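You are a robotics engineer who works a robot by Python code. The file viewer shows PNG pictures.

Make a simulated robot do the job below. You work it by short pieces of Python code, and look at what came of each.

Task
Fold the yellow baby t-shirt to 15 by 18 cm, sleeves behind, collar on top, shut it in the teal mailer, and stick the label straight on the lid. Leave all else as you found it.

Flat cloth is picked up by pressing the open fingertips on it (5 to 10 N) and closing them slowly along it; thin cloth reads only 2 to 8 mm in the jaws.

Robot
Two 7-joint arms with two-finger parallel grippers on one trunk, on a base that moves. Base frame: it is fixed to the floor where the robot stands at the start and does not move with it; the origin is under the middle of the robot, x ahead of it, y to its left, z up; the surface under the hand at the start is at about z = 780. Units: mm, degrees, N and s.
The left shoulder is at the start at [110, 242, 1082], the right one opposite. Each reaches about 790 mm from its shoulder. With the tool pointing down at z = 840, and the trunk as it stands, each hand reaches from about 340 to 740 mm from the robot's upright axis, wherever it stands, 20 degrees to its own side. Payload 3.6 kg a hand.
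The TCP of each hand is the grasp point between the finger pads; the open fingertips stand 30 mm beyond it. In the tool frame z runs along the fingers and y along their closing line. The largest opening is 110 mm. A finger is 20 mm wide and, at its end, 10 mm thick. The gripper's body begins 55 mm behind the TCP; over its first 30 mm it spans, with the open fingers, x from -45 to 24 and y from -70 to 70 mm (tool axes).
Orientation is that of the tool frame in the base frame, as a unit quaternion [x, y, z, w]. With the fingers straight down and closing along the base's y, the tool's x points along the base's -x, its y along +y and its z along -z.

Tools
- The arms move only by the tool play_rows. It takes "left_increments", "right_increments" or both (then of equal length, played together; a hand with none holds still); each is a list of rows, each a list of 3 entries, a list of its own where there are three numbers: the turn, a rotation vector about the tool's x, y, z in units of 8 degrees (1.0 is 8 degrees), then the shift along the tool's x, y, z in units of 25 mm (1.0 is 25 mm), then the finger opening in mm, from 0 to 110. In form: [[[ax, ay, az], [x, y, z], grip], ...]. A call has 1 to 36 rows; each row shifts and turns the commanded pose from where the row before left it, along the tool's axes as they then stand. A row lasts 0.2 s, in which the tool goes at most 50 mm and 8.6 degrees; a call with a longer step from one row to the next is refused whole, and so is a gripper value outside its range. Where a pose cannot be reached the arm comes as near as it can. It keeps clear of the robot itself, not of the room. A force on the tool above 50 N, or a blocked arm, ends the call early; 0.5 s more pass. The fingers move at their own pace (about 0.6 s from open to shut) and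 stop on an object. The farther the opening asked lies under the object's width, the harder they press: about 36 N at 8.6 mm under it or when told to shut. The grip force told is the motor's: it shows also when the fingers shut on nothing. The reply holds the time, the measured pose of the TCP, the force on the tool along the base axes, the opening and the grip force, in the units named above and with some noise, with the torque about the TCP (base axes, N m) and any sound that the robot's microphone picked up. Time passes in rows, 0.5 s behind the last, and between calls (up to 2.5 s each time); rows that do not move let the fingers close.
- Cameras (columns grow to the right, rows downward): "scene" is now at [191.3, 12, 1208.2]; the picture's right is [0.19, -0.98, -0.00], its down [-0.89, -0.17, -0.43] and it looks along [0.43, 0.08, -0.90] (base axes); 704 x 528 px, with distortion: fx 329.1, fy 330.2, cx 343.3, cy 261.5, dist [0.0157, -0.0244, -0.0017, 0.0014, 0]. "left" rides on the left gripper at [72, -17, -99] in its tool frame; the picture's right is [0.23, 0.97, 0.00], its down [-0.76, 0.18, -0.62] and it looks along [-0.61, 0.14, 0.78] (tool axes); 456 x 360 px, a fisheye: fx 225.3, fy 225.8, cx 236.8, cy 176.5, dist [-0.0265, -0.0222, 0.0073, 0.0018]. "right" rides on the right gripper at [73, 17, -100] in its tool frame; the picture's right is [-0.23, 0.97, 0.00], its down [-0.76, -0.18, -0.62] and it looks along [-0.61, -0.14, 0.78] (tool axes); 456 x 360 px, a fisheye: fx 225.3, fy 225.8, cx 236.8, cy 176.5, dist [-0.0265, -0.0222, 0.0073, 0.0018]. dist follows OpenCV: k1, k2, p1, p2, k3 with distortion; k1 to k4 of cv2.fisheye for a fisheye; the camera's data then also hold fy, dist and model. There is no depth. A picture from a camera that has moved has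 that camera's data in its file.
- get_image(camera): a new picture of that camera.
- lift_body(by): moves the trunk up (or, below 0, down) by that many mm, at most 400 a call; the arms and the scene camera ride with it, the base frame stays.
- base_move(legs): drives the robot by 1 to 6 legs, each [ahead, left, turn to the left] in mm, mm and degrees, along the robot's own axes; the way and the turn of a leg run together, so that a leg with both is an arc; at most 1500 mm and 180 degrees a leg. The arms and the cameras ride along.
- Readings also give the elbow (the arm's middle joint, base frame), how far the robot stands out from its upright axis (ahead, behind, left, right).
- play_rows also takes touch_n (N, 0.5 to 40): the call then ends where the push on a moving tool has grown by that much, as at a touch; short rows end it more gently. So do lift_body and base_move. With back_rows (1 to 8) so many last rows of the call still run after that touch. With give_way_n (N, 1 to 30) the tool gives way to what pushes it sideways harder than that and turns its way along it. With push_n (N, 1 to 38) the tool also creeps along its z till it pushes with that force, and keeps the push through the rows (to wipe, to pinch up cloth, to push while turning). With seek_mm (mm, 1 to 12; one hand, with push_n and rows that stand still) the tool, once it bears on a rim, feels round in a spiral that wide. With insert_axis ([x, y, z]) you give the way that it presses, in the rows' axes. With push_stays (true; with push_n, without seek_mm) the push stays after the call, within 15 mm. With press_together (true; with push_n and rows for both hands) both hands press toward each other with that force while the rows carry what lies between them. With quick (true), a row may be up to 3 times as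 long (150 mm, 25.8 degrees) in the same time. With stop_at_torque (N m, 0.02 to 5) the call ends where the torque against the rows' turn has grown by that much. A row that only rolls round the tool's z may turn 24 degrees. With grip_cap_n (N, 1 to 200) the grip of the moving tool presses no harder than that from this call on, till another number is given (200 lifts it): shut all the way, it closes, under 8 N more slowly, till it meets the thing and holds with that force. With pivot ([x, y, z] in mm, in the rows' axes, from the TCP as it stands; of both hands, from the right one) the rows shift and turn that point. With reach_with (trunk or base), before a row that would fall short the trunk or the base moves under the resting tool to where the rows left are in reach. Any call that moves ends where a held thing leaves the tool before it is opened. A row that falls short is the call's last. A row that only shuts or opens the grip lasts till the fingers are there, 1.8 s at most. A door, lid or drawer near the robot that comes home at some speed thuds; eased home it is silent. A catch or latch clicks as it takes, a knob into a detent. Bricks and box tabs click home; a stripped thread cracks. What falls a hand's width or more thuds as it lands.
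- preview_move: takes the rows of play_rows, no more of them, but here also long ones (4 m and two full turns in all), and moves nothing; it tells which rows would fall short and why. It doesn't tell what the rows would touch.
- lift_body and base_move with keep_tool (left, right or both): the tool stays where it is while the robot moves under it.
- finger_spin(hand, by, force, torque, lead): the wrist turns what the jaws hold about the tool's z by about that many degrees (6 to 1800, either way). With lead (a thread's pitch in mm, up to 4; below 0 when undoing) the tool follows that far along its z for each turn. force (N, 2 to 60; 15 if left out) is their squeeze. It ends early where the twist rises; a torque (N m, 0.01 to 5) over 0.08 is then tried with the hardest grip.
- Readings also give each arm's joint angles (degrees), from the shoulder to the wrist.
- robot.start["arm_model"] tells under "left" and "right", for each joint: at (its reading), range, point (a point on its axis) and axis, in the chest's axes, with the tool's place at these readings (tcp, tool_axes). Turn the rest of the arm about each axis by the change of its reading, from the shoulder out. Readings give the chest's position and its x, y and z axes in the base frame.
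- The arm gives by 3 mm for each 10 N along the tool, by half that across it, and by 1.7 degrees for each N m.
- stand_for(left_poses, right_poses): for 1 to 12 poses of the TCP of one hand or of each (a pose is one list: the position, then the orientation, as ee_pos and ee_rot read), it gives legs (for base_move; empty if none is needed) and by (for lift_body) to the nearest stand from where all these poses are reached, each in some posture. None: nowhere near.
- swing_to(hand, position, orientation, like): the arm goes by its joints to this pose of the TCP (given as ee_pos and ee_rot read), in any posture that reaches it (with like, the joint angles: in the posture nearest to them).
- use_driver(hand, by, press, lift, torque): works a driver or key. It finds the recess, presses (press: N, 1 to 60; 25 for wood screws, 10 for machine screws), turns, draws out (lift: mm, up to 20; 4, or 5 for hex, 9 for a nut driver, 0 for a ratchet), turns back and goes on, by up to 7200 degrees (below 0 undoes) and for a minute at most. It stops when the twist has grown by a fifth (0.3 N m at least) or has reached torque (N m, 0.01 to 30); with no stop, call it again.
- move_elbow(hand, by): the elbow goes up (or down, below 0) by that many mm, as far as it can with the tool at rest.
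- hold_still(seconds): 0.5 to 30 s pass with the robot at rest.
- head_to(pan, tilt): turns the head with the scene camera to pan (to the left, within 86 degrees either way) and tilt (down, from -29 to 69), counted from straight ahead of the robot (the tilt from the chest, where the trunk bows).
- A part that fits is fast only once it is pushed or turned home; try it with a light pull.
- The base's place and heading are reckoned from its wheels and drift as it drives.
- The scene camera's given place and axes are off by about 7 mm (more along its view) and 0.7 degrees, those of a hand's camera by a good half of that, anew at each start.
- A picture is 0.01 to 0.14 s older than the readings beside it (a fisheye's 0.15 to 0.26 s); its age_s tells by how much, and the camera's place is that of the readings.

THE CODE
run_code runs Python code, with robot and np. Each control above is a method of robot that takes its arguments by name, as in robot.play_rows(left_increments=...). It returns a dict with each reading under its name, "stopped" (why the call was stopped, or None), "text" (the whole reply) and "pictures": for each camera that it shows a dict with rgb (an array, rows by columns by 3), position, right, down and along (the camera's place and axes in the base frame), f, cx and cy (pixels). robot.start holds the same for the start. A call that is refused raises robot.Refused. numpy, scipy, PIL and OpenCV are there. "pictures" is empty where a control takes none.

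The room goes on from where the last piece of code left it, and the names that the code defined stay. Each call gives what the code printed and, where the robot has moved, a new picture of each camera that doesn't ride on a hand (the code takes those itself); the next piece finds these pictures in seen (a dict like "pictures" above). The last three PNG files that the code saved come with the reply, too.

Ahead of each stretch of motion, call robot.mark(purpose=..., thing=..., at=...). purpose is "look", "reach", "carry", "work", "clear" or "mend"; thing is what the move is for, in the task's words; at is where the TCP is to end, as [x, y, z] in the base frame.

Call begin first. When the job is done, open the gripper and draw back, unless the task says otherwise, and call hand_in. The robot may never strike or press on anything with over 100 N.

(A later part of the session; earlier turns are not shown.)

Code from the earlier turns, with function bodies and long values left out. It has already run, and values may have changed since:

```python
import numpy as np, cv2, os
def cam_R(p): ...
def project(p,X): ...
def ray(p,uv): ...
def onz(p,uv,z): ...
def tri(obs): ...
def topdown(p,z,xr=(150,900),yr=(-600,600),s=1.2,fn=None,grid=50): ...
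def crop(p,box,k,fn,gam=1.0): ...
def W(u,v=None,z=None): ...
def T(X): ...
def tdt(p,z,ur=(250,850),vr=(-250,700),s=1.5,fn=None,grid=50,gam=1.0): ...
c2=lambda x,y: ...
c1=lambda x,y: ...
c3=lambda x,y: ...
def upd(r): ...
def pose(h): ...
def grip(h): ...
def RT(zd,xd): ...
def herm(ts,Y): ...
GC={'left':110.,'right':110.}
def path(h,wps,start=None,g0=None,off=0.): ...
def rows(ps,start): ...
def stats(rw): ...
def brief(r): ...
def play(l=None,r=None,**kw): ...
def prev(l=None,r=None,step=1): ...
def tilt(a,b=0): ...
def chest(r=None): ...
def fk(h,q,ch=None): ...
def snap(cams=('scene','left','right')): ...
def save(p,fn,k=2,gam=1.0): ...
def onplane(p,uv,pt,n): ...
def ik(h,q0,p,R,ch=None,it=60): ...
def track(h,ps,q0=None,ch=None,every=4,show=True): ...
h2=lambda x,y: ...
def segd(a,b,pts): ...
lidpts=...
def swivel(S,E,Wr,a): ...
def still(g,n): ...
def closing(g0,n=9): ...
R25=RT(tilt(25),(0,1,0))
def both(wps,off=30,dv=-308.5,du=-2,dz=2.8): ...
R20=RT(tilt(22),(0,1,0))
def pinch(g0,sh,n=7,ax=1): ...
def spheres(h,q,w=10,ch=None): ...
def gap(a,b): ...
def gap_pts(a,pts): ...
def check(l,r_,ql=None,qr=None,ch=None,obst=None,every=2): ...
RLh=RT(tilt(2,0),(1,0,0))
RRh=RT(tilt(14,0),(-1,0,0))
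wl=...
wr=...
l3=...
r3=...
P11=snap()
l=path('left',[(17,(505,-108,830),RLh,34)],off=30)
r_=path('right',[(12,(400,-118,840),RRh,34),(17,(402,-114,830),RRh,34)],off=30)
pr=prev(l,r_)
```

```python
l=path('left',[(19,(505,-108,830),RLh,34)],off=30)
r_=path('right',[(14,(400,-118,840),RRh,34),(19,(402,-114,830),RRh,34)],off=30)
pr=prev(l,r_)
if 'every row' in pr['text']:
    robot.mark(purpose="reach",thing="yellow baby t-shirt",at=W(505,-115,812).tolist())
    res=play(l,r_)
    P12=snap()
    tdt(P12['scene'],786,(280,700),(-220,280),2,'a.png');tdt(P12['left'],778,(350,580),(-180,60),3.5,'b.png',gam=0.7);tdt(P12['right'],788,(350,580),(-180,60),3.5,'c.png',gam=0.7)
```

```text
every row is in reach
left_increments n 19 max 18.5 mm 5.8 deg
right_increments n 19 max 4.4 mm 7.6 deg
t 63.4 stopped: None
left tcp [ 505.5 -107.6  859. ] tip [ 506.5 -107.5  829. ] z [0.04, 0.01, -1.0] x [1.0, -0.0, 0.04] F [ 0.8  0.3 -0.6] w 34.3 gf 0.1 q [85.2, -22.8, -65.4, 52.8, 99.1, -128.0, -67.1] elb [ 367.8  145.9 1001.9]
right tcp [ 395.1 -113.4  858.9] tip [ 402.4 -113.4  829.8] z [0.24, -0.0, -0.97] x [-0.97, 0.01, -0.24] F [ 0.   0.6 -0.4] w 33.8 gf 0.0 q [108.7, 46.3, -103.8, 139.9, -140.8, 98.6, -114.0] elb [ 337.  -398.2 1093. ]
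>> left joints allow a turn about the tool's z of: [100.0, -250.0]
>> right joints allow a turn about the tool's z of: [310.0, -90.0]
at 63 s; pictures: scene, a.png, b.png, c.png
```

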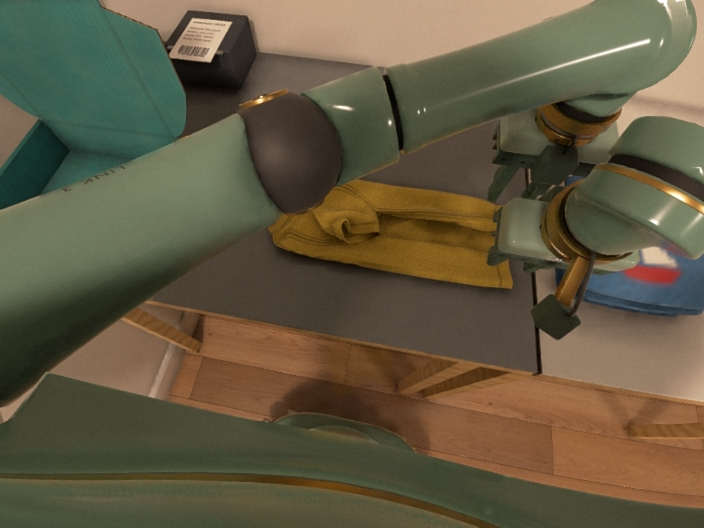

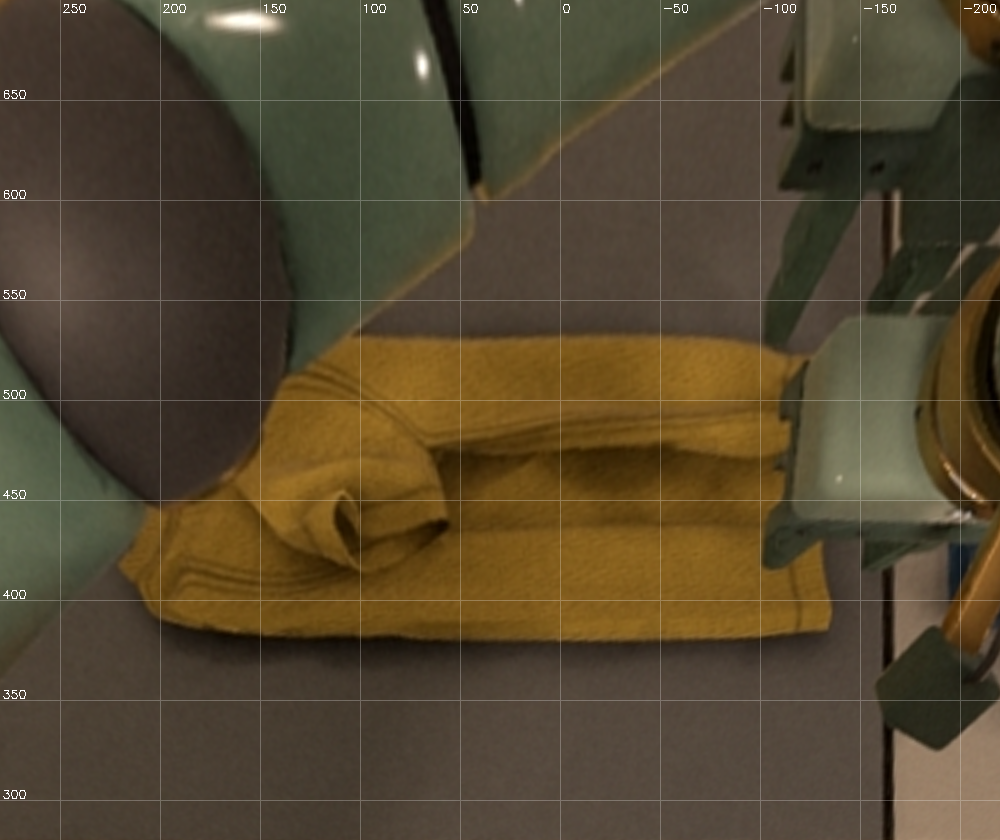

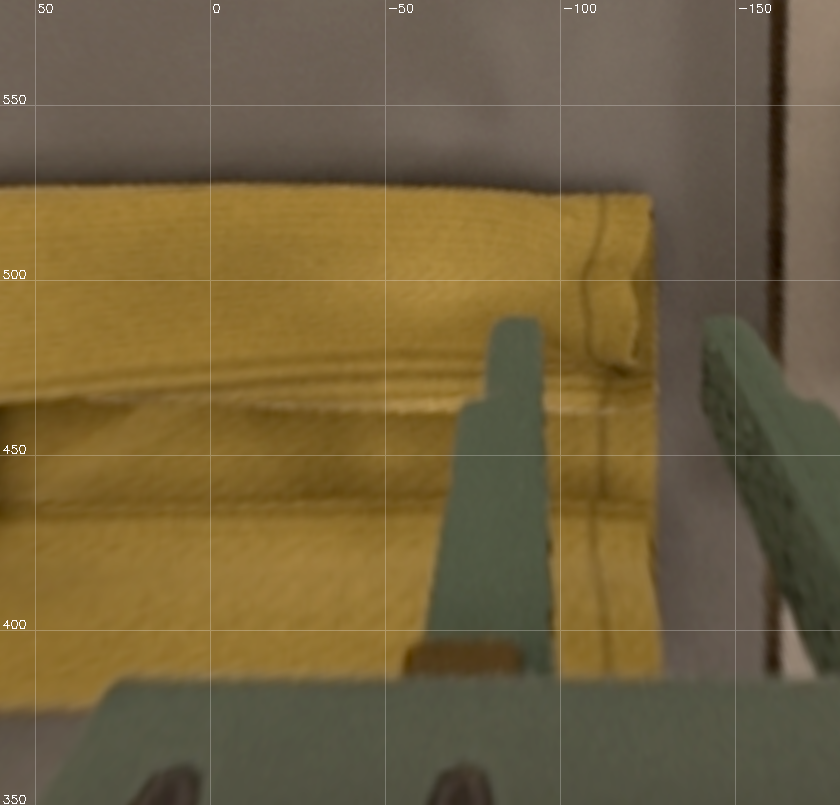

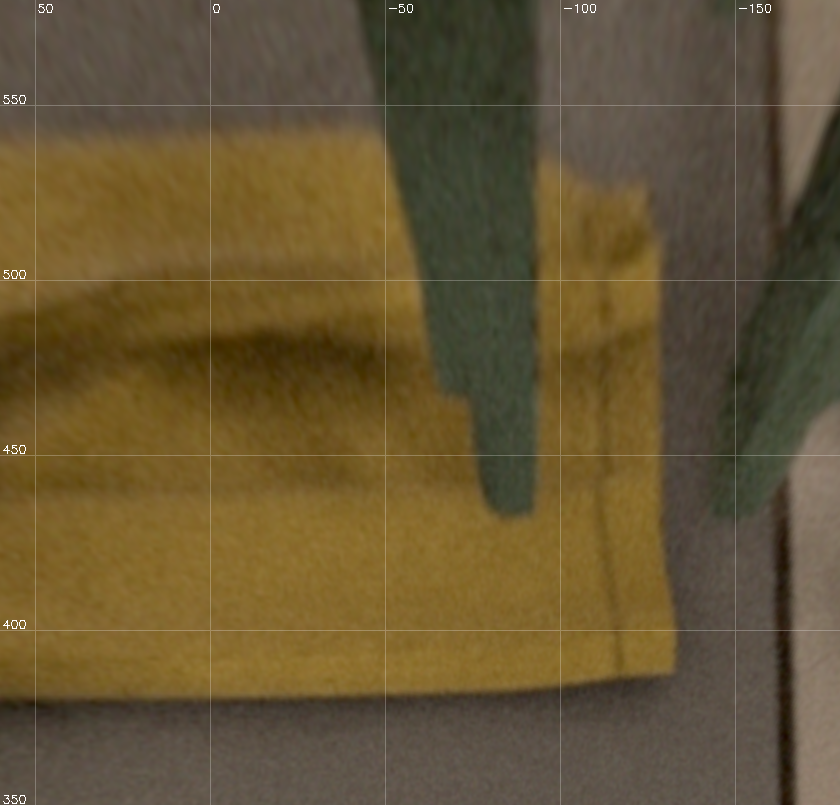

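```python
l=path('left',[(7,(506,-104,787.5),RLh,30)],off=30)
r_=path('right',[(7,(404,-113,791.5),RRh,30)],off=30)
res=play(l,r_)
res=upd(robot.play_rows(left_increments=still(30,7),right_increments=still(30,7),push_n=7.5)); brief(res)
P13=snap()
save(P13['left'],'b.png');save(P13['right'],'c.png',gam=0.7)
```

```text
left_increments n 7 max 8.9 mm 0.1 deg
right_increments n 7 max 8.2 mm 0.1 deg
t 65.3 stopped: None
left tcp [ 504.3 -104.8  817.1] tip [ 505.4 -104.7  787.1] z [0.04, 0.0, -1.0] x [1.0, 0.0, 0.04] F [ 0.7  0.2 -0.4] w 30.1 gf 0.1 q [80.6, -21.9, -67.4, 52.4, 92.7, -121.9, -71.4] elb [362.1 150.3 978.9]
right tcp [ 396.5 -113.2  820.6] tip [ 403.7 -113.2  791.5] z [0.24, 0.0, -0.97] x [-0.97, 0.0, -0.24] F [-0.1  0.3 -0.4] w 29.9 gf 0.1 q [103.9, 45.6, -107.6, 137.8, -146.8, 95.2, -112.4] elb [ 339.5 -395.5 1071. ]
>> left joints allow a turn about the tool's z of: [100.0, -240.0]
>> right joints allow a turn about the tool's z of: [160.0, -90.0]
t 66.8 stopped: None
left tcp [ 504.3 -104.8  813.1] tip [ 505.5 -104.7  783.1] z [0.04, 0.01, -1.0] x [1.0, 0.0, 0.04] F [0.2 0.7 8.1] w 30.4 gf 0.7 q [80.3, -22.3, -67.6, 51.3, 91.8, -121.1, -72.5] elb [360.8 147.9 978. ]
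right tcp [ 397.4 -112.9  817.3] tip [ 404.7 -113.   788.2] z [0.24, -0.0, -0.97] x [-0.97, -0.0, -0.24] F [-0.6 -1.   6.7] w 29.9 gf 0.6 q [103.4, 45.3, -107.9, 137.2, -147.3, 94.8, -112.3] elb [ 339.9 -394.  1069.1]
>> left joints allow a turn about the tool's z of: [100.0, -240.0]
>> right joints allow a turn about the tool's z of: [160.0, -90.0]
at 67 s; pictures: scene, b.png, c.png
```

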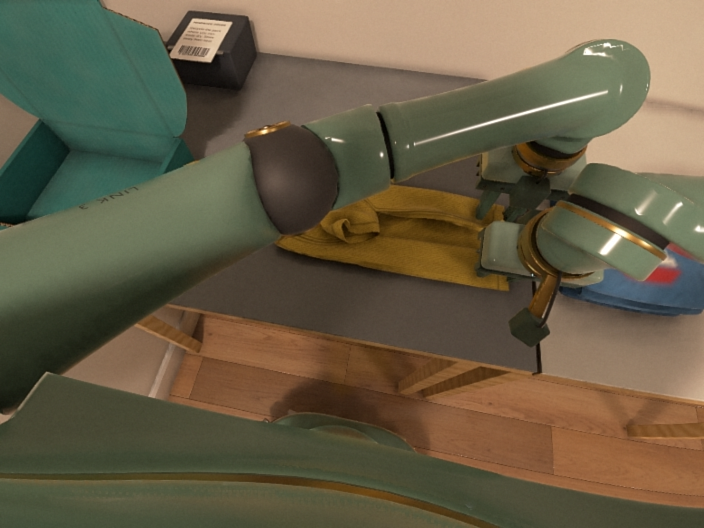

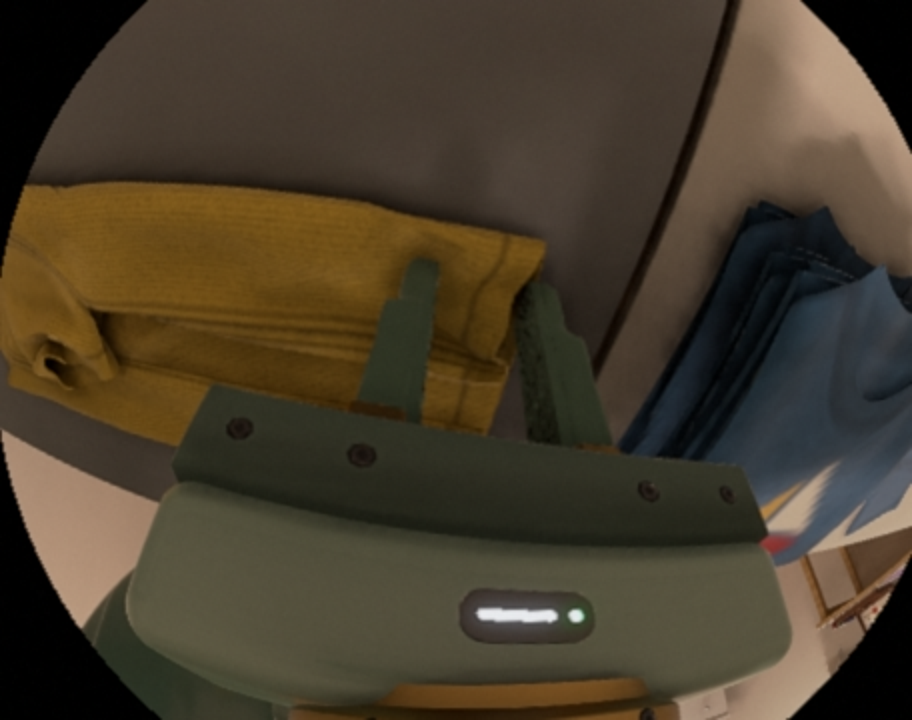

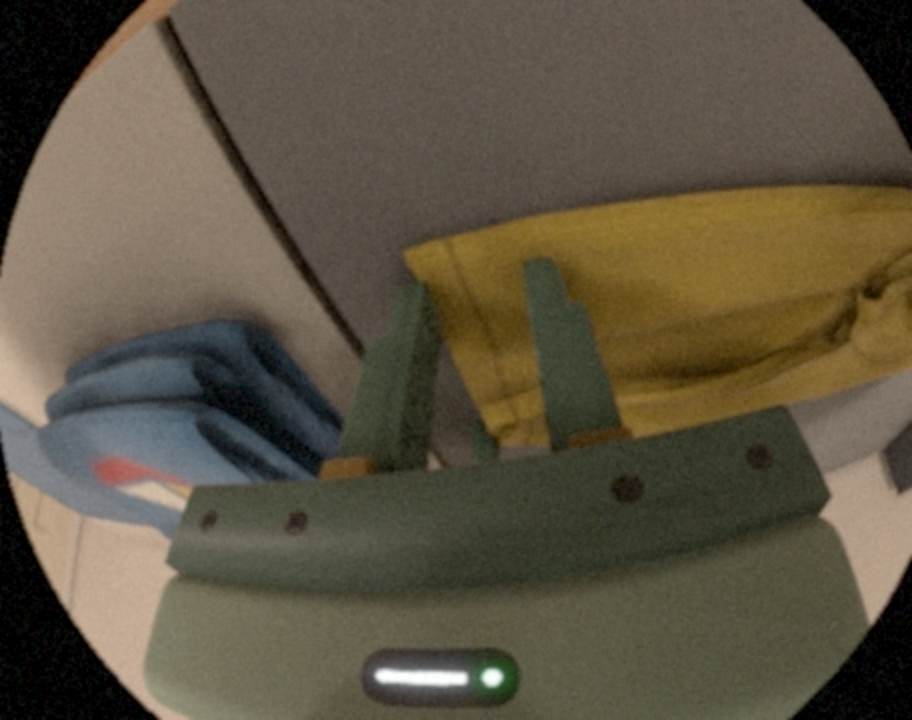

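```python
robot.mark(purpose="work",thing="yellow baby t-shirt",at=W(504,-93,813).tolist())
res=upd(robot.play_rows(left_increments=pinch(30,-12),right_increments=pinch(30,12),grip_cap_n=35)); GC.update(left=0.,right=0.); brief(res)
P14=snap()
save(P14['left'],'b.png');save(P14['right'],'c.png',gam=0.7)
```

```text
t 68.7 stopped: None
left tcp [503.9 -93.5 813.2] tip [505.2 -93.5 783.2] z [0.04, 0.0, -1.0] x [1.0, 0.0, 0.04] F [ 1.4 -1.9  6.9] w 3.9 gf 6.1 q [79.4, -19.2, -67.8, 56.5, 93.1, -122.7, -70.1] elb [365.3 162.7 971. ]
right tcp [ 398.  -101.7  817.1] tip [ 405.4 -101.6  788. ] z [0.25, 0.0, -0.97] x [-0.97, -0.0, -0.25] F [ 0.2 -1.9  8.1] w 5.3 gf 6.2 q [103.1, 42.8, -107.4, 136.5, -147.6, 95.5, -110.8] elb [ 349.2 -383.8 1066.9]
>> left joints allow a turn about the tool's z of: [100.0, -240.0]
>> right joints allow a turn about the tool's z of: [160.0, -90.0]
at 69 s; pictures: scene, b.png, c.png
```

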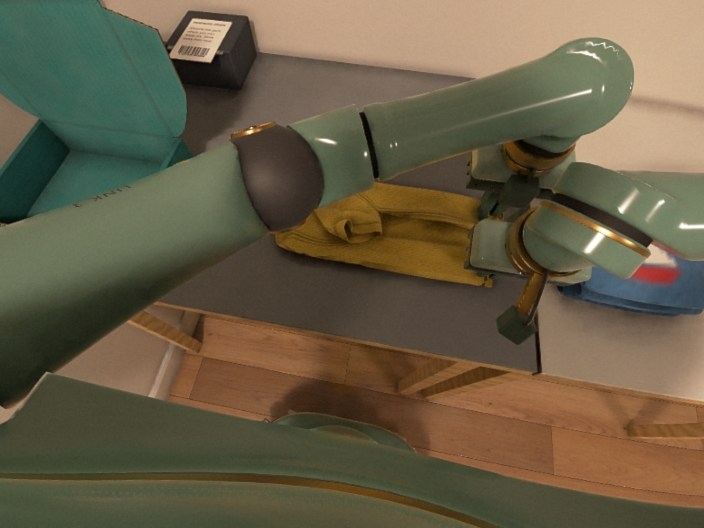

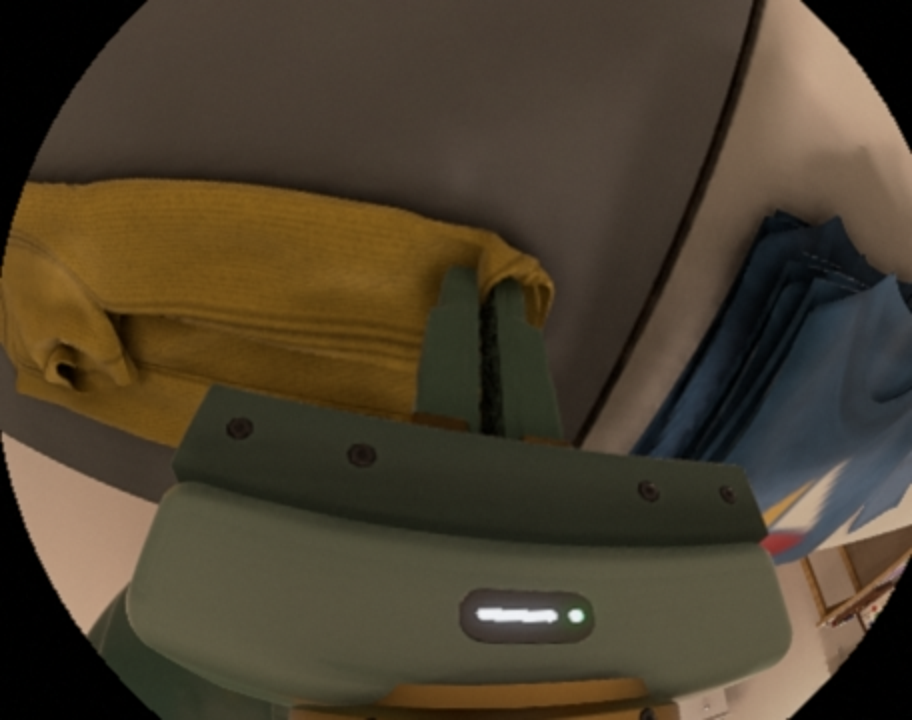

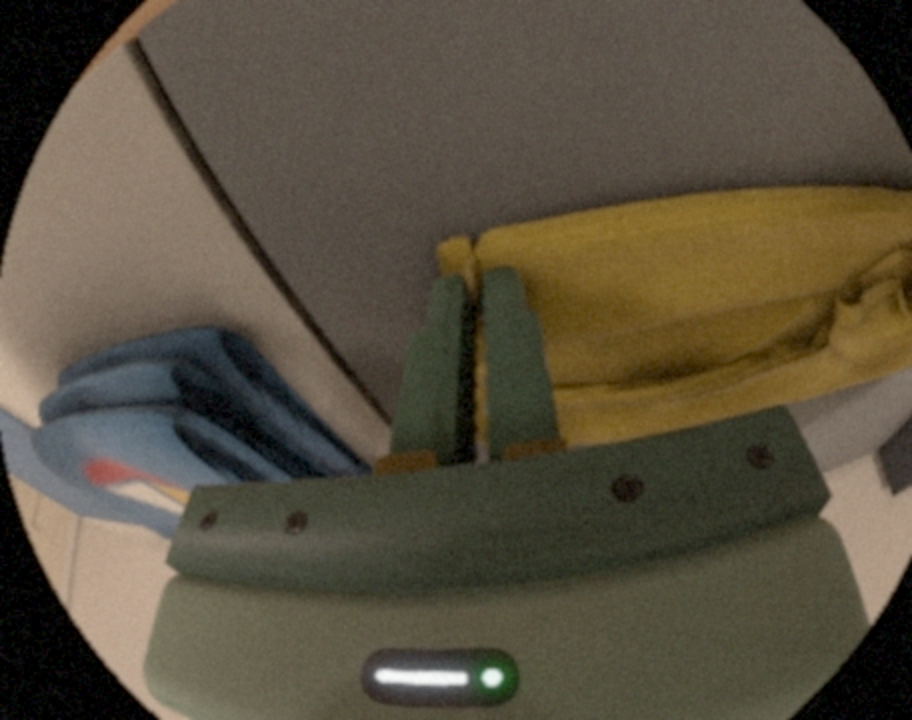

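```python
res=upd(robot.play_rows(left_increments=still(0,2),right_increments=still(0,2),grip_cap_n=36)); brief(res)
l=path('left',[(5,(505,-72,840),RLh,0),(11,(505,20,897),RLh,0),(17,(505,120,870),RLh,0),(23,(505,170,806),RLh,0)],off=30)
r_=path('right',[(5,(405,-79,845),RRh,0),(11,(405,14,901),RRh,0),(17,(405,114,874),RRh,0),(23,(405,165,810),RRh,0)],off=30)
pr=prev(l,r_)
if 'every row' in pr['text'] and min(res['left_gripper_force'],res['right_gripper_force'])>15 and min(res['left_grip_width'],res['right_grip_width'])>1.2:
    robot.mark(purpose="work",thing="yellow baby t-shirt",at=W(504,170,836).tolist())
    res=play(l,r_)
    P15=snap()
    tdt(P15['scene'],790,(280,700),(-120,330),2,'a.png');save(P15['left'],'b.png',gam=0.8);save(P15['right'],'c.png',gam=0.7)
```

```text
t 69.2 stopped: None
left tcp [503.9 -93.5 813.2] tip [505.2 -93.5 783.2] z [0.04, 0.0, -1.0] x [1.0, 0.0, 0.04] F [ 1.4 -2.1  7.1] w 3.9 gf 6.9 q [79.4, -19.2, -67.8, 56.5, 93.1, -122.7, -70.0] elb [365.3 162.7 971. ]
right tcp [ 398.  -101.7  817.1] tip [ 405.4 -101.6  788. ] z [0.25, 0.0, -0.97] x [-0.97, -0.0, -0.25] F [ 0.3 -2.1  8.1] w 5.3 gf 5.5 q [103.1, 42.8, -107.5, 136.5, -147.6, 95.5, -110.8] elb [ 349.2 -383.8 1066.9]
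>> left joints allow a turn about the tool's z of: [100.0, -240.0]
>> right joints allow a turn about the tool's z of: [160.0, -90.0]
every row is in reach
at 69 s; pictures: scene
```

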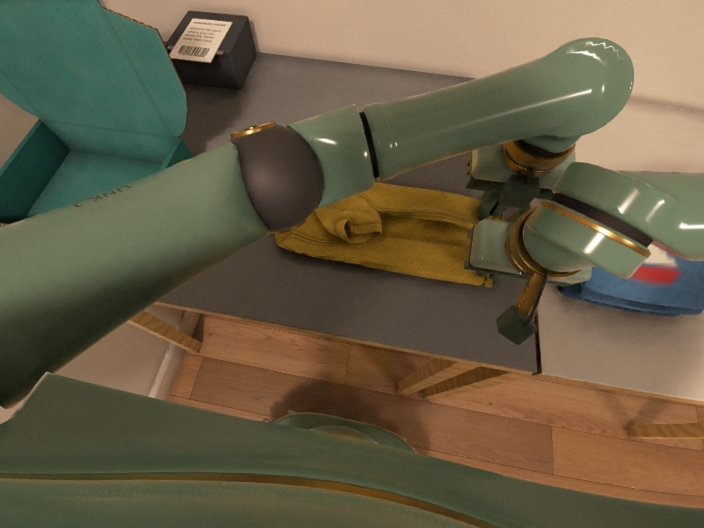

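```python
res=upd(robot.play_rows(left_increments=still(0,2),right_increments=still(0,2),grip_cap_n=28)); brief(res)
```

```text
t 69.7 stopped: None
left tcp [504.1 -93.2 813.2] tip [505.1 -93.4 783.2] z [0.04, -0.0, -1.0] x [1.0, 0.0, 0.04] F [ 0.7 -1.7  6.6] w 3.0 gf 35.4 q [79.4, -19.3, -67.5, 56.2, 93.3, -122.7, -70.4] elb [365.3 162.7 971. ]
right tcp [ 398.2 -101.5  817.2] tip [ 405.4 -101.5  788.1] z [0.24, 0.0, -0.97] x [-0.97, -0.0, -0.24] F [-0.2 -0.1  5.9] w 3.5 gf 32.8 q [103.2, 42.7, -107.4, 136.2, -147.0, 95.5, -111.2] elb [ 349.2 -384.  1068.1]
>> left joints allow a turn about the tool's z of: [100.0, -240.0]
>> right joints allow a turn about the tool's z of: [160.0, -90.0]
at 70 s; pictures: scene
```

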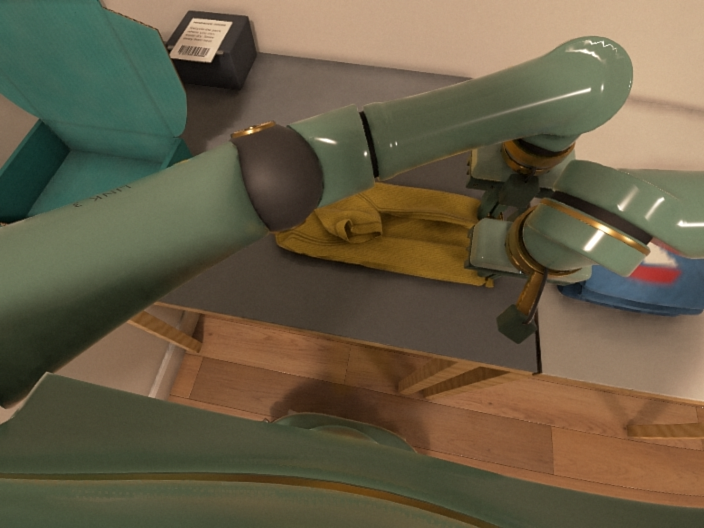

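```python
l=path('left',[(5,(505,-72,840),RLh,0),(11,(505,20,897),RLh,0),(17,(505,120,870),RLh,0),(23,(505,170,806),RLh,0)],off=30)
r_=path('right',[(5,(405,-79,845),RRh,0),(11,(405,14,901),RRh,0),(17,(405,114,874),RRh,0),(23,(405,165,810),RRh,0)],off=30)
robot.mark(purpose="work",thing="yellow baby t-shirt",at=W(504,170,836).tolist())
res=play(l,r_)
P15=snap()
tdt(P15['scene'],790,(280,700),(-120,330),2,'a.png');save(P15['left'],'b.png',gam=0.8);save(P15['right'],'c.png',gam=0.7)
```

```text
left_increments n 23 max 20.8 mm 0.1 deg
right_increments n 23 max 20.8 mm 0.0 deg
t 74.8 stopped: None
left tcp [504.1 171.3 833.2] tip [505.3 171.4 803.2] z [0.04, 0.0, -1.0] x [1.0, 0.0, 0.04] F [ 0.3 -0.4  0.3] w 3.0 gf 35.8 q [72.5, 26.8, -59.5, 104.0, 115.8, -139.4, -62.0] elb [356.5 409.6 939.8]
right tcp [397.8 165.5 836. ] tip [404.9 165.4 806.9] z [0.24, -0.0, -0.97] x [-0.97, -0.0, -0.24] F [0.7 0.1 0.2] w 3.2 gf 32.1 q [103.9, -9.2, -100.4, 97.3, -136.7, 101.5, -103.2] elb [ 405.4 -114.4 1072.1]
>> left joints allow a turn about the tool's z of: [120.0, -250.0]
>> right joints allow a turn about the tool's z of: [100.0, -80.0]
at 75 s; pictures: scene, a.png, b.png, c.png
```

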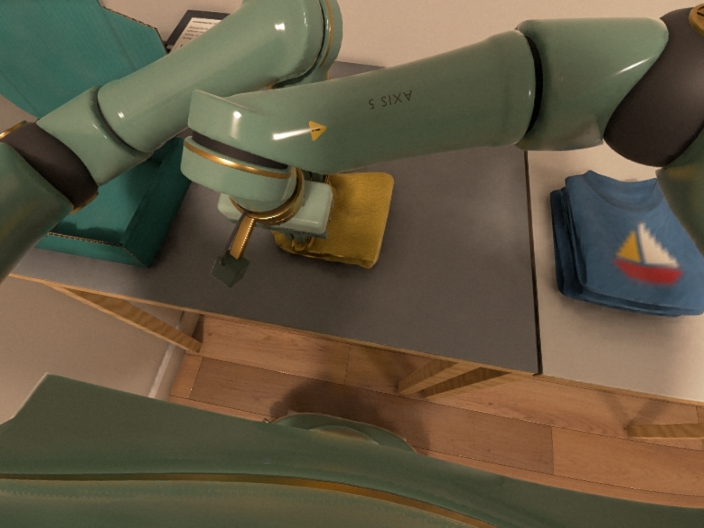

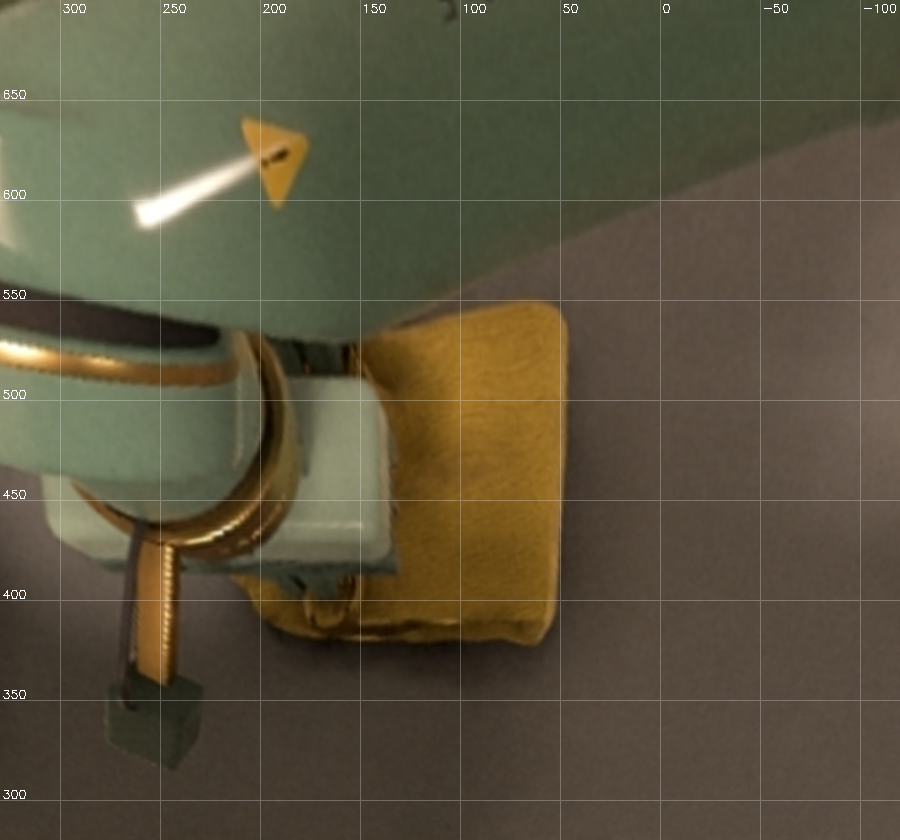

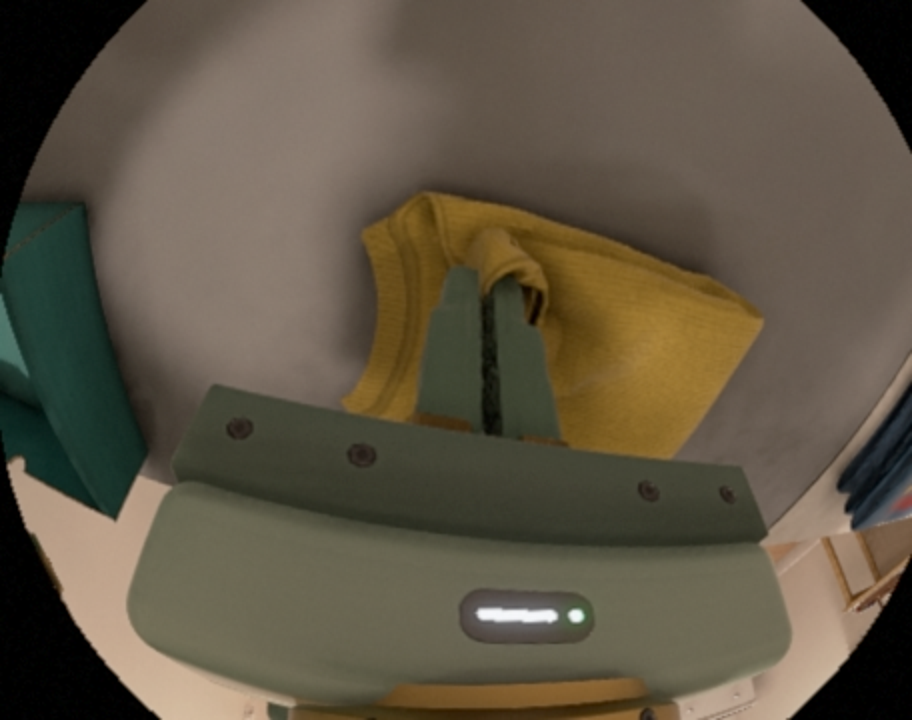

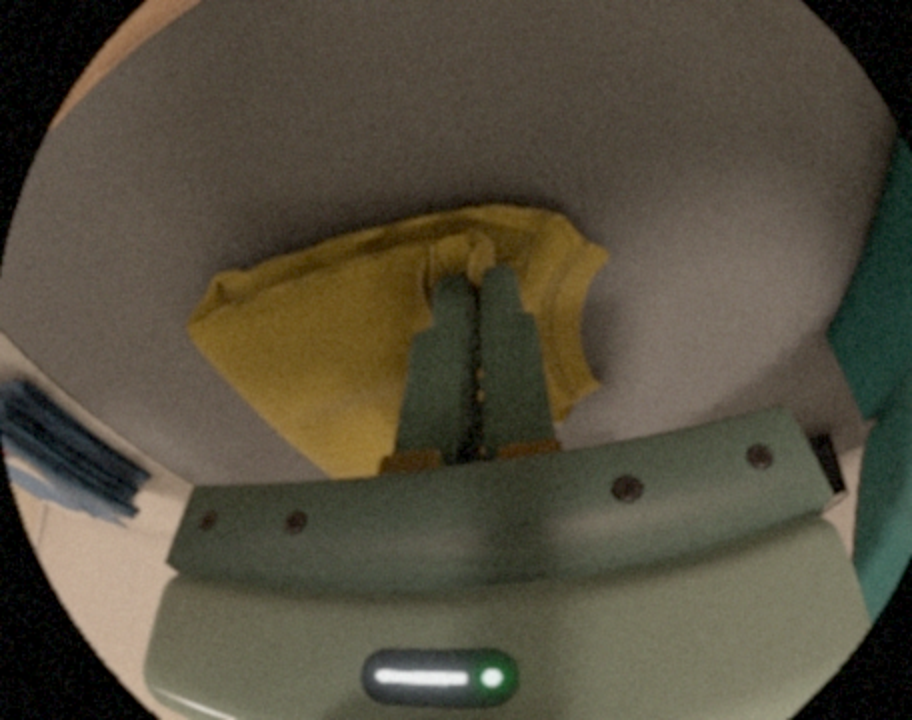

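```python
X,e=tri([(P15['left'],h2(362,231)),(P15['right'],h2(599,384))]);print('far tip',T(X),e)
X,e=tri([(P15['left'],h2(342,403)),(P15['right'],h2(609,256))]);print('near tip',T(X),e)
l=path('left',[(5,(505,154,806),RLh,0)],off=30)
r_=path('right',[(5,(405,146,810),RRh,0)],off=30)
robot.mark(purpose="work",thing="yellow baby t-shirt",at=W(504,154,836).tolist())
res=play(l,r_)
P16=snap()
tdt(P16['scene'],795,(330,600),(-20,260),3,'a.png');tdt(P16['left'],783,(330,600),(-20,260),3,'b.png',gam=0.8);tdt(P16['right'],793,(330,600),(-20,260),3,'c.png',gam=0.7)
```

```text
far tip [510.5 212.9 787. ] [array([-0.1, -0. ]), array([-0.1,  0. ])]
near tip [422.9 216.7 784. ] [array([-1.6, -0. ]), array([-1.9,  0.1])]
left_increments n 5 max 5.2 mm 0.1 deg
right_increments n 5 max 5.8 mm 0.1 deg
t 76.3 stopped: None
left tcp [503.5 154.1 836.1] tip [504.7 154.  806.1] z [0.04, -0.0, -1.0] x [1.0, 0.0, 0.04] F [ 0.2  0.7 -0.2] w 3.0 gf 35.9 q [73.7, 24.5, -60.7, 103.0, 115.8, -138.9, -60.5] elb [362.5 397.9 942.1]
right tcp [397.8 146.2 839.4] tip [405.2 146.2 810.3] z [0.25, -0.0, -0.97] x [-0.97, 0.0, -0.25] F [ 0.3  0.7 -0.2] w 3.2 gf 32.1 q [104.9, -5.8, -100.6, 102.0, -137.1, 101.6, -101.5] elb [ 409.  -132.2 1077.1]
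>> left joints allow a turn about the tool's z of: [120.0, -250.0]
>> right joints allow a turn about the tool's z of: [110.0, -80.0]
at 77 s; pictures: scene, a.png, b.png, c.png
```

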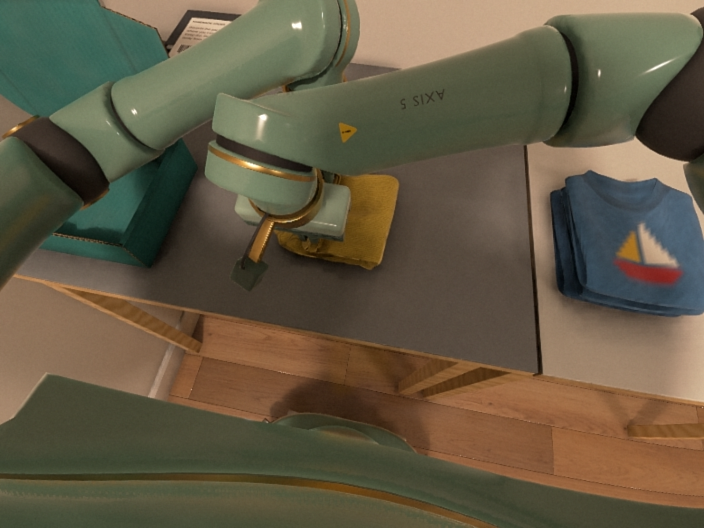

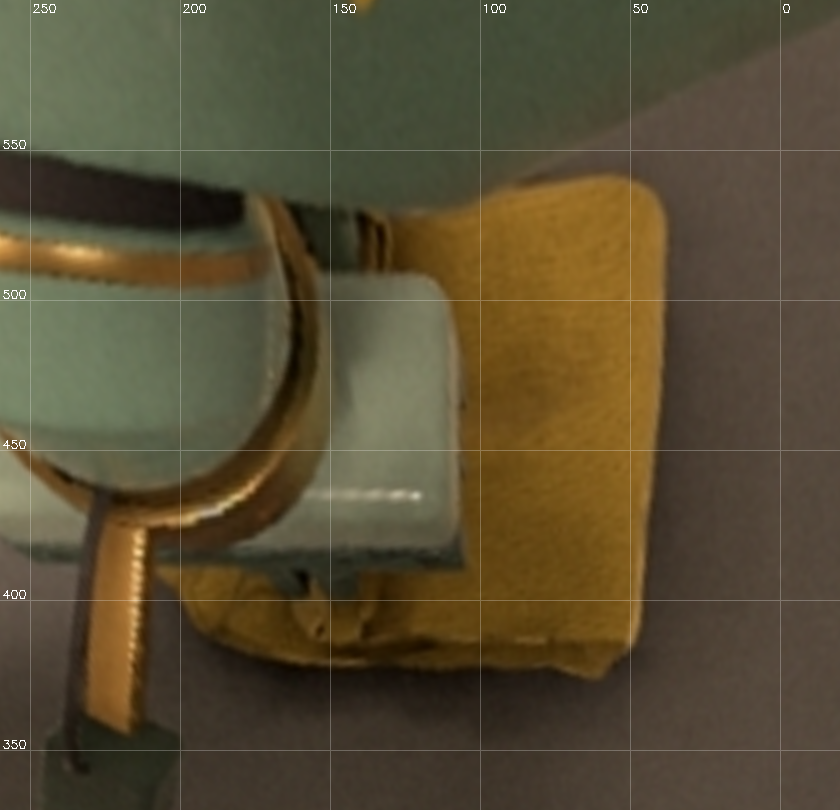

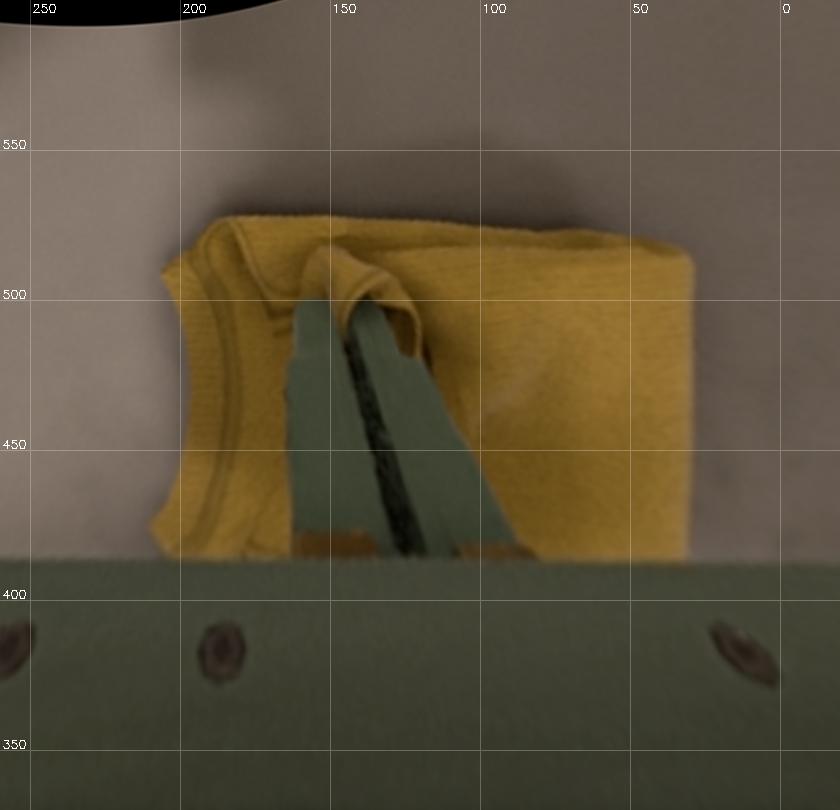

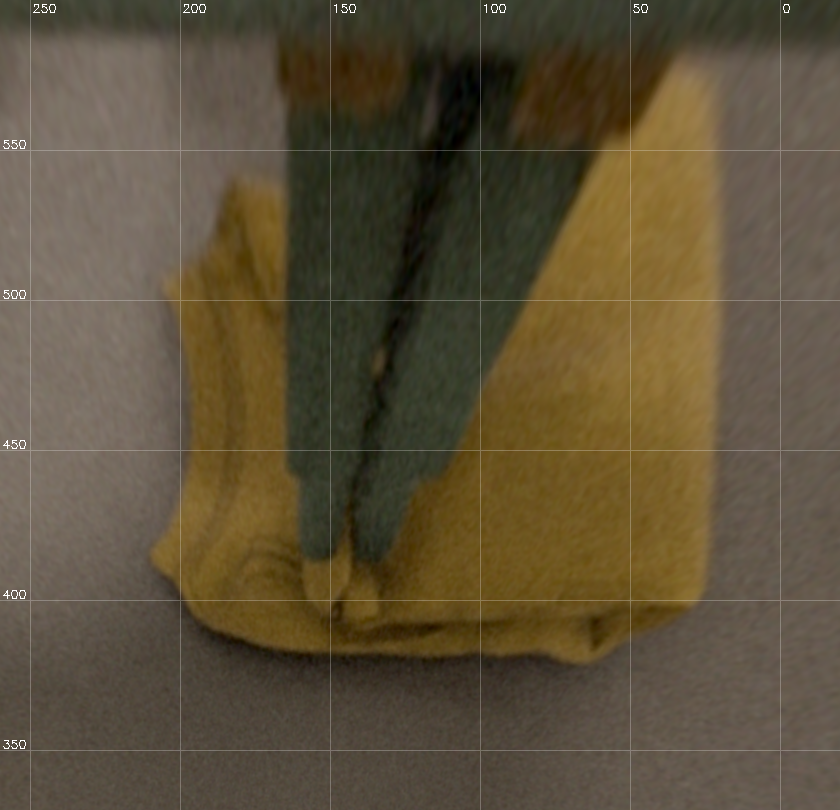

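```python
def RL(b,xd,a=0): return RT(tilt(a,b),xd)
for lean in (40,30,22):
    Rg=RL(lean,(1,0,0))
    l=path('left',[(3,(505,154,806),RLh,30),(7,(505,190,808),RLh,30),(11,(500,185,860),RLh,40),(24,(457,35,850),Rg,44),(28,(457,68,798),Rg,44)],off=30)
    r_=path('right',[(3,(405,146,810),RRh,30),(7,(405,182,812),RRh,30),(11,(400,170,870),RRh,40),(22,(390,-200,930),RL(0,(-1,0,0),5),60),(28,(390,-250,940),RL(0,(-1,0,0),5),60)],off=30)
    print('lean',lean); check(l,r_,every=4); prev(l,r_)
```

```text
lean 40
4 err 0 0 arms 30 obst 54 167 vmax 457 qL [74, 25, -61, 103, 116, -139, -61] qR [105, -7, -100, 101, -137, 101, -102]
8 err 0 0 arms 30 obst 44 148 vmax 482 qL [74, 30, -59, 106, 119, -140, -62] qR [105, -12, -99, 94, -135, 102, -104]
12 err 0 0 arms 34 obst 52 167 vmax 482 qL [83, 30, -63, 107, 129, -141, -56] qR [112, -7, -94, 101, -131, 107, -106]
16 err 0 0 arms 38 obst 56 279 vmax 415 qL [95, 18, -80, 100, 136, -144, -42] qR [114, 19, -90, 125, -126, 109, -110]
20 err 0 0 arms 28 obst 111 438 vmax 348 qL [106, -5, -98, 81, 150, -148, -35] qR [119, 56, -92, 137, -118, 110, -134]
24 err 0 0 arms 32 obst 173 507 vmax 348 qL [108, -19, -108, 65, 159, -151, -35] qR [124, 70, -94, 136, -117, 113, -151]
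28 err 0 0 arms 94 obst 128 533 vmax 348 qL [100, -12, -107, 71, 148, -150, -35] qR [126, 75, -95, 135, -118, 116, -158]
every row is in reach
lean 30
4 err 0 0 arms 30 obst 54 167 vmax 457 qL [74, 25, -61, 103, 116, -139, -61] qR [105, -7, -100, 101, -137, 101, -102]
8 err 0 0 arms 30 obst 44 148 vmax 482 qL [74, 30, -59, 106, 119, -140, -62] qR [105, -12, -99, 94, -135, 102, -104]
12 err 0 0 arms 34 obst 52 167 vmax 483 qL [83, 30, -63, 107, 129, -141, -56] qR [112, -7, -94, 101, -131, 107, -106]
16 err 0 0 arms 43 obst 58 279 vmax 425 qL [93, 19, -77, 102, 134, -143, -44] qR [114, 19, -90, 125, -126, 109, -110]
20 err 0 0 arms 47 obst 84 438 vmax 348 qL [102, 1, -91, 87, 144, -145, -36] qR [119, 56, -92, 137, -118, 110, -134]
24 err 0 0 arms 54 obst 130 507 vmax 348 qL [105, -10, -98, 75, 149, -147, -35] qR [124, 70, -94, 136, -117, 113, -151]
28 err 0 0 arms 114 obst 90 533 vmax 348 qL [96, -4, -97, 81, 139, -146, -36] qR [126, 75, -95, 135, -118, 116, -158]
every row is in reach
lean 22
4 err 0 0 arms 30 obst 54 167 vmax 457 qL [74, 25, -61, 103, 116, -139, -61] qR [105, -7, -100, 101, -137, 101, -102]
8 err 0 0 arms 30 obst 44 148 vmax 482 qL [74, 30, -59, 106, 119, -140, -62] qR [105, -12, -99, 94, -135, 102, -104]
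12 err 0 0 arms 34 obst 52 167 vmax 483 qL [83, 30, -63, 107, 128, -141, -56] qR [112, -7, -94, 101, -131, 107, -106]
16 err 0 0 arms 46 obst 60 279 vmax 431 qL [91, 21, -74, 103, 132, -142, -46] qR [114, 19, -90, 125, -126, 109, -110]
20 err 0 0 arms 65 obst 66 438 vmax 348 qL [99, 5, -86, 91, 139, -143, -38] qR [119, 56, -92, 137, -118, 110, -134]
24 err 0 0 arms 77 obst 98 507 vmax 348 qL [101, -4, -91, 82, 142, -145, -36] qR [124, 70, -94, 136, -117, 113, -151]
28 err 0 0 arms 135 obst 68 533 vmax 348 qL [92, 2, -90, 87, 133, -144, -37] qR [126, 75, -95, 135, -118, 116, -158]
every row is in reach
at 77 s; pictures: scene
```

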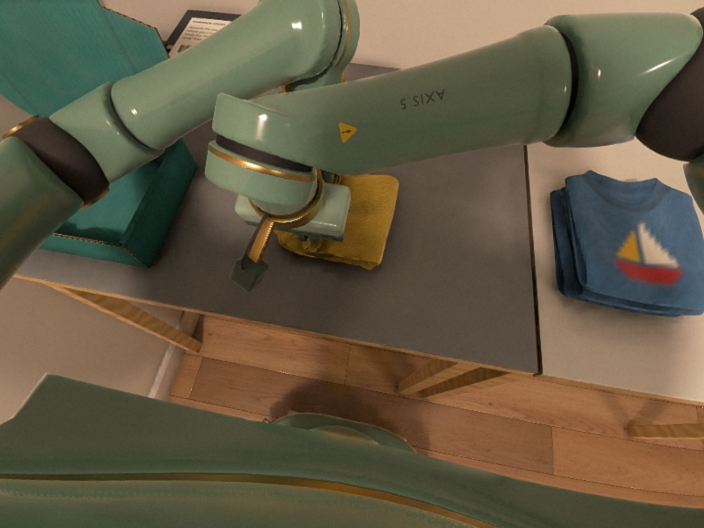

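```python
Rg=RL(40,(1,0,0))
l=path('left',[(3,(505,154,806),RLh,30),(7,(505,190,808),RLh,30),(11,(500,185,860),RLh,40),(24,(457,35,850),Rg,44),(28,(457,68,798),Rg,44)],off=30)
o=track('left',l,show=False);q0=o[-1][0]
boxpts=W(np.array([[u,v,z] for z in(800,825,845) for u,v in [(325,v) for v in range(372,625,8)]+[(512,v) for v in range(372,625,8)]+[(u,v) for u in range(325,513,8) for v in(372,385,610,623)]],float))
def yawR(a,b=0,t=0): return RT(tilt(t,b),(np.cos(np.radians(a)),np.sin(np.radians(a)),0))
l2=path('left',[(7,(457,110,900),yawR(0,15),0),(13,(450,150,1000),yawR(10,0),0),(24,(410,230,1040),yawR(90,0),0),(36,(405,420,1045),yawR(170,0),0),(44,(417,585,1030),yawR(179,10),0),(50,(417,588,950),yawR(179,15),0),(58,(417,510,865),yawR(179,20),0),(64,(417,440,800),yawR(179,20),0)],start=l[-1][:2],g0=0,off=30)
o2=track('left',l2,q0,show=False)
for i in range(3,len(l2),4):
    a=spheres('left',o2[i][0],8); print(i+1,'err %.0f'%o2[i][1],'lid %.0f box %.0f'%(gap_pts(a,lidpts),gap_pts(a,boxpts)),'vmax %.0f'%(T(a[:,:3])[:,1]+a[:,3]).max(),np.round(o2[i][0]),'elb',np.round(T(o2[i][2][3])))
r_=path('right',[(3,(405,146,810),RRh,30),(7,(405,182,812),RRh,30),(11,(400,170,870),RRh,40),(22,(390,-200,930),RL(0,(-1,0,0),5),60),(28,(390,-250,940),RL(0,(-1,0,0),5),60)],off=30)
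prev(l+l2,r_+[r_[-1]]*len(l2),3)
```

```text
4 err 0 lid 83 box 192 vmax 348 [ 103.    1.  -96.   89.  146. -145.  -35.] elb [ 415.  270. 1071.]
8 err 0 lid 54 box 191 vmax 410 [ 106.   17.  -82.  103.  147. -141.  -38.] elb [ 410.  354. 1092.]
12 err 0 lid 74 box 209 vmax 465 [ 111.   27.  -74.  108.  154. -137.  -37.] elb [ 390.  409. 1122.]
16 err 0 lid 104 box 230 vmax 494 [ 118.   33.  -77.  110.  157. -133.  -26.] elb [ 371.  438. 1153.]
20 err 0 lid 138 box 250 vmax 522 [ 128.   39.  -85.  114.  159. -125.   -1.] elb [ 340.  466. 1189.]
24 err 0 lid 139 box 239 vmax 551 [ 138.   46.  -94.  118.  161. -120.   24.] elb [ 304.  495. 1210.]
28 err 0 lid 104 box 215 vmax 582 [ 146.   54. -103.  119.  162. -119.   46.] elb [ 262.  526. 1214.]
32 err 0 lid 87 box 200 vmax 613 [ 156.   63. -114.  118.  163. -124.   68.] elb [ 216.  557. 1203.]
36 err 0 lid 93 box 201 vmax 635 [ 165.   71. -124.  114.  164. -132.   79.] elb [ 179.  579. 1180.]
40 err 0 lid 85 box 212 vmax 648 [ 170.   78. -130.  104.  162. -146.   79.] elb [ 157.  592. 1152.]
44 err 0 lid 72 box 187 vmax 652 [ 167.   81. -130.   98.  154. -150.   73.] elb [ 153.  596. 1138.]
48 err 0 lid 50 box 136 vmax 656 [ 161.   85. -129.  105.  140. -141.   69.] elb [ 147.  600. 1113.]
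52 err 0 lid 49 box 88 vmax 658 [ 155.   87. -131.  110.  127. -130.   66.] elb [ 143.  602. 1099.]
56 err 0 lid 46 box 78 vmax 654 [ 149.   82. -135.  119.  119. -120.   74.] elb [ 163.  598. 1110.]
60 err 0 lid 45 box 57 vmax 641 [ 140.   73. -137.  123.  111. -107.   81.] elb [ 203.  585. 1125.]
64 err 0 lid 45 box 17 vmax 621 [ 131.   65. -137.  125.  105.  -98.   89.] elb [ 248.  565. 1130.]
every row is in reach
at 77 s; pictures: scene
```

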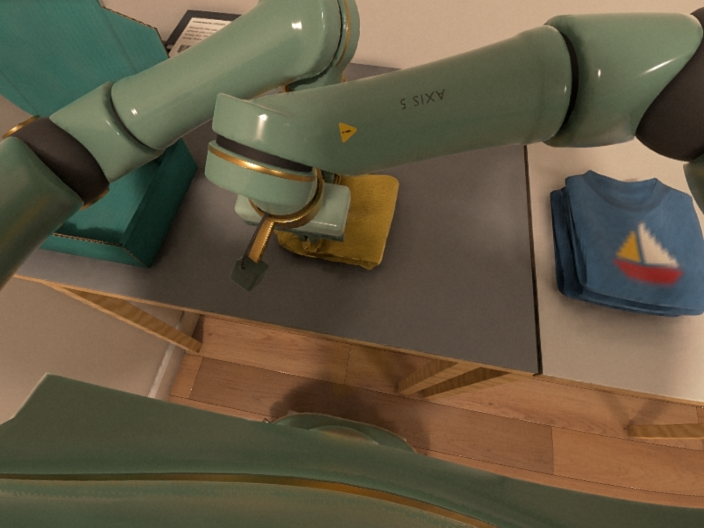

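```python
RgR=RL(40,(-1,0,0)); RL0=RL(0,(1,0,0))
l=path('left',[(3,(505,154,806),RLh,30),(7,(505,190,808),RLh,30),(11,(500,190,865),RLh,40),(17,(420,245,895),RL0,44),(25,(383,378,880),RL0,44)],off=30)
r_=path('right',[(3,(405,146,810),RRh,30),(7,(405,182,812),RRh,30),(11,(400,165,868),RRh,40),(17,(420,60,875),RL(22,(-1,0,0),6),46),(25,(457,15,845),RgR,46)],off=30)
check(l,r_,every=2,obst=np.vstack([lidpts,boxpts])); pr=prev(l,r_)
```

```text
2 err 0 0 arms 30 obst 42 171 vmax 453 qL [74, 24, -61, 103, 116, -139, -61] qR [105, -6, -101, 102, -137, 101, -102]
4 err 0 0 arms 30 obst 43 166 vmax 457 qL [74, 25, -61, 103, 116, -139, -61] qR [105, -7, -100, 101, -137, 101, -102]
6 err 0 0 arms 29 obst 46 143 vmax 477 qL [73, 29, -59, 105, 117, -139, -63] qR [104, -11, -100, 95, -136, 101, -103]
8 err 0 0 arms 30 obst 44 144 vmax 482 qL [74, 30, -59, 106, 119, -140, -63] qR [105, -12, -99, 95, -135, 102, -104]
10 err 0 0 arms 33 obst 48 157 vmax 488 qL [81, 31, -61, 107, 127, -141, -59] qR [110, -10, -96, 98, -133, 105, -105]
12 err 0 0 arms 33 obst 56 170 vmax 495 qL [85, 33, -63, 109, 131, -141, -56] qR [110, -6, -94, 103, -132, 106, -105]
14 err 0 0 arms 28 obst 71 205 vmax 519 qL [87, 38, -64, 116, 137, -140, -52] qR [106, 8, -90, 113, -132, 100, -104]
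16 err 0 0 arms 64 obst 65 244 vmax 548 qL [88, 45, -64, 124, 141, -139, -51] qR [100, 23, -85, 121, -129, 93, -108]
18 err 0 0 arms 122 obst 46 263 vmax 573 qL [86, 51, -62, 129, 142, -138, -53] qR [95, 31, -82, 123, -125, 86, -113]
20 err 0 0 arms 193 obst 28 277 vmax 603 qL [81, 59, -57, 132, 142, -137, -59] qR [89, 37, -78, 122, -120, 79, -119]
22 err 0 0 arms 254 obst 30 288 vmax 629 qL [74, 68, -50, 133, 139, -134, -69] qR [84, 41, -76, 119, -115, 73, -127]
24 err 0 0 arms 292 obst 34 295 vmax 642 qL [68, 74, -45, 133, 136, -130, -78] qR [81, 43, -75, 117, -110, 70, -132]
25 err 0 0 arms 298 obst 35 296 vmax 644 qL [67, 75, -44, 133, 136, -129, -80] qR [81, 43, -74, 116, -110, 69, -133]
every row is in reach
at 77 s; pictures: scene
```

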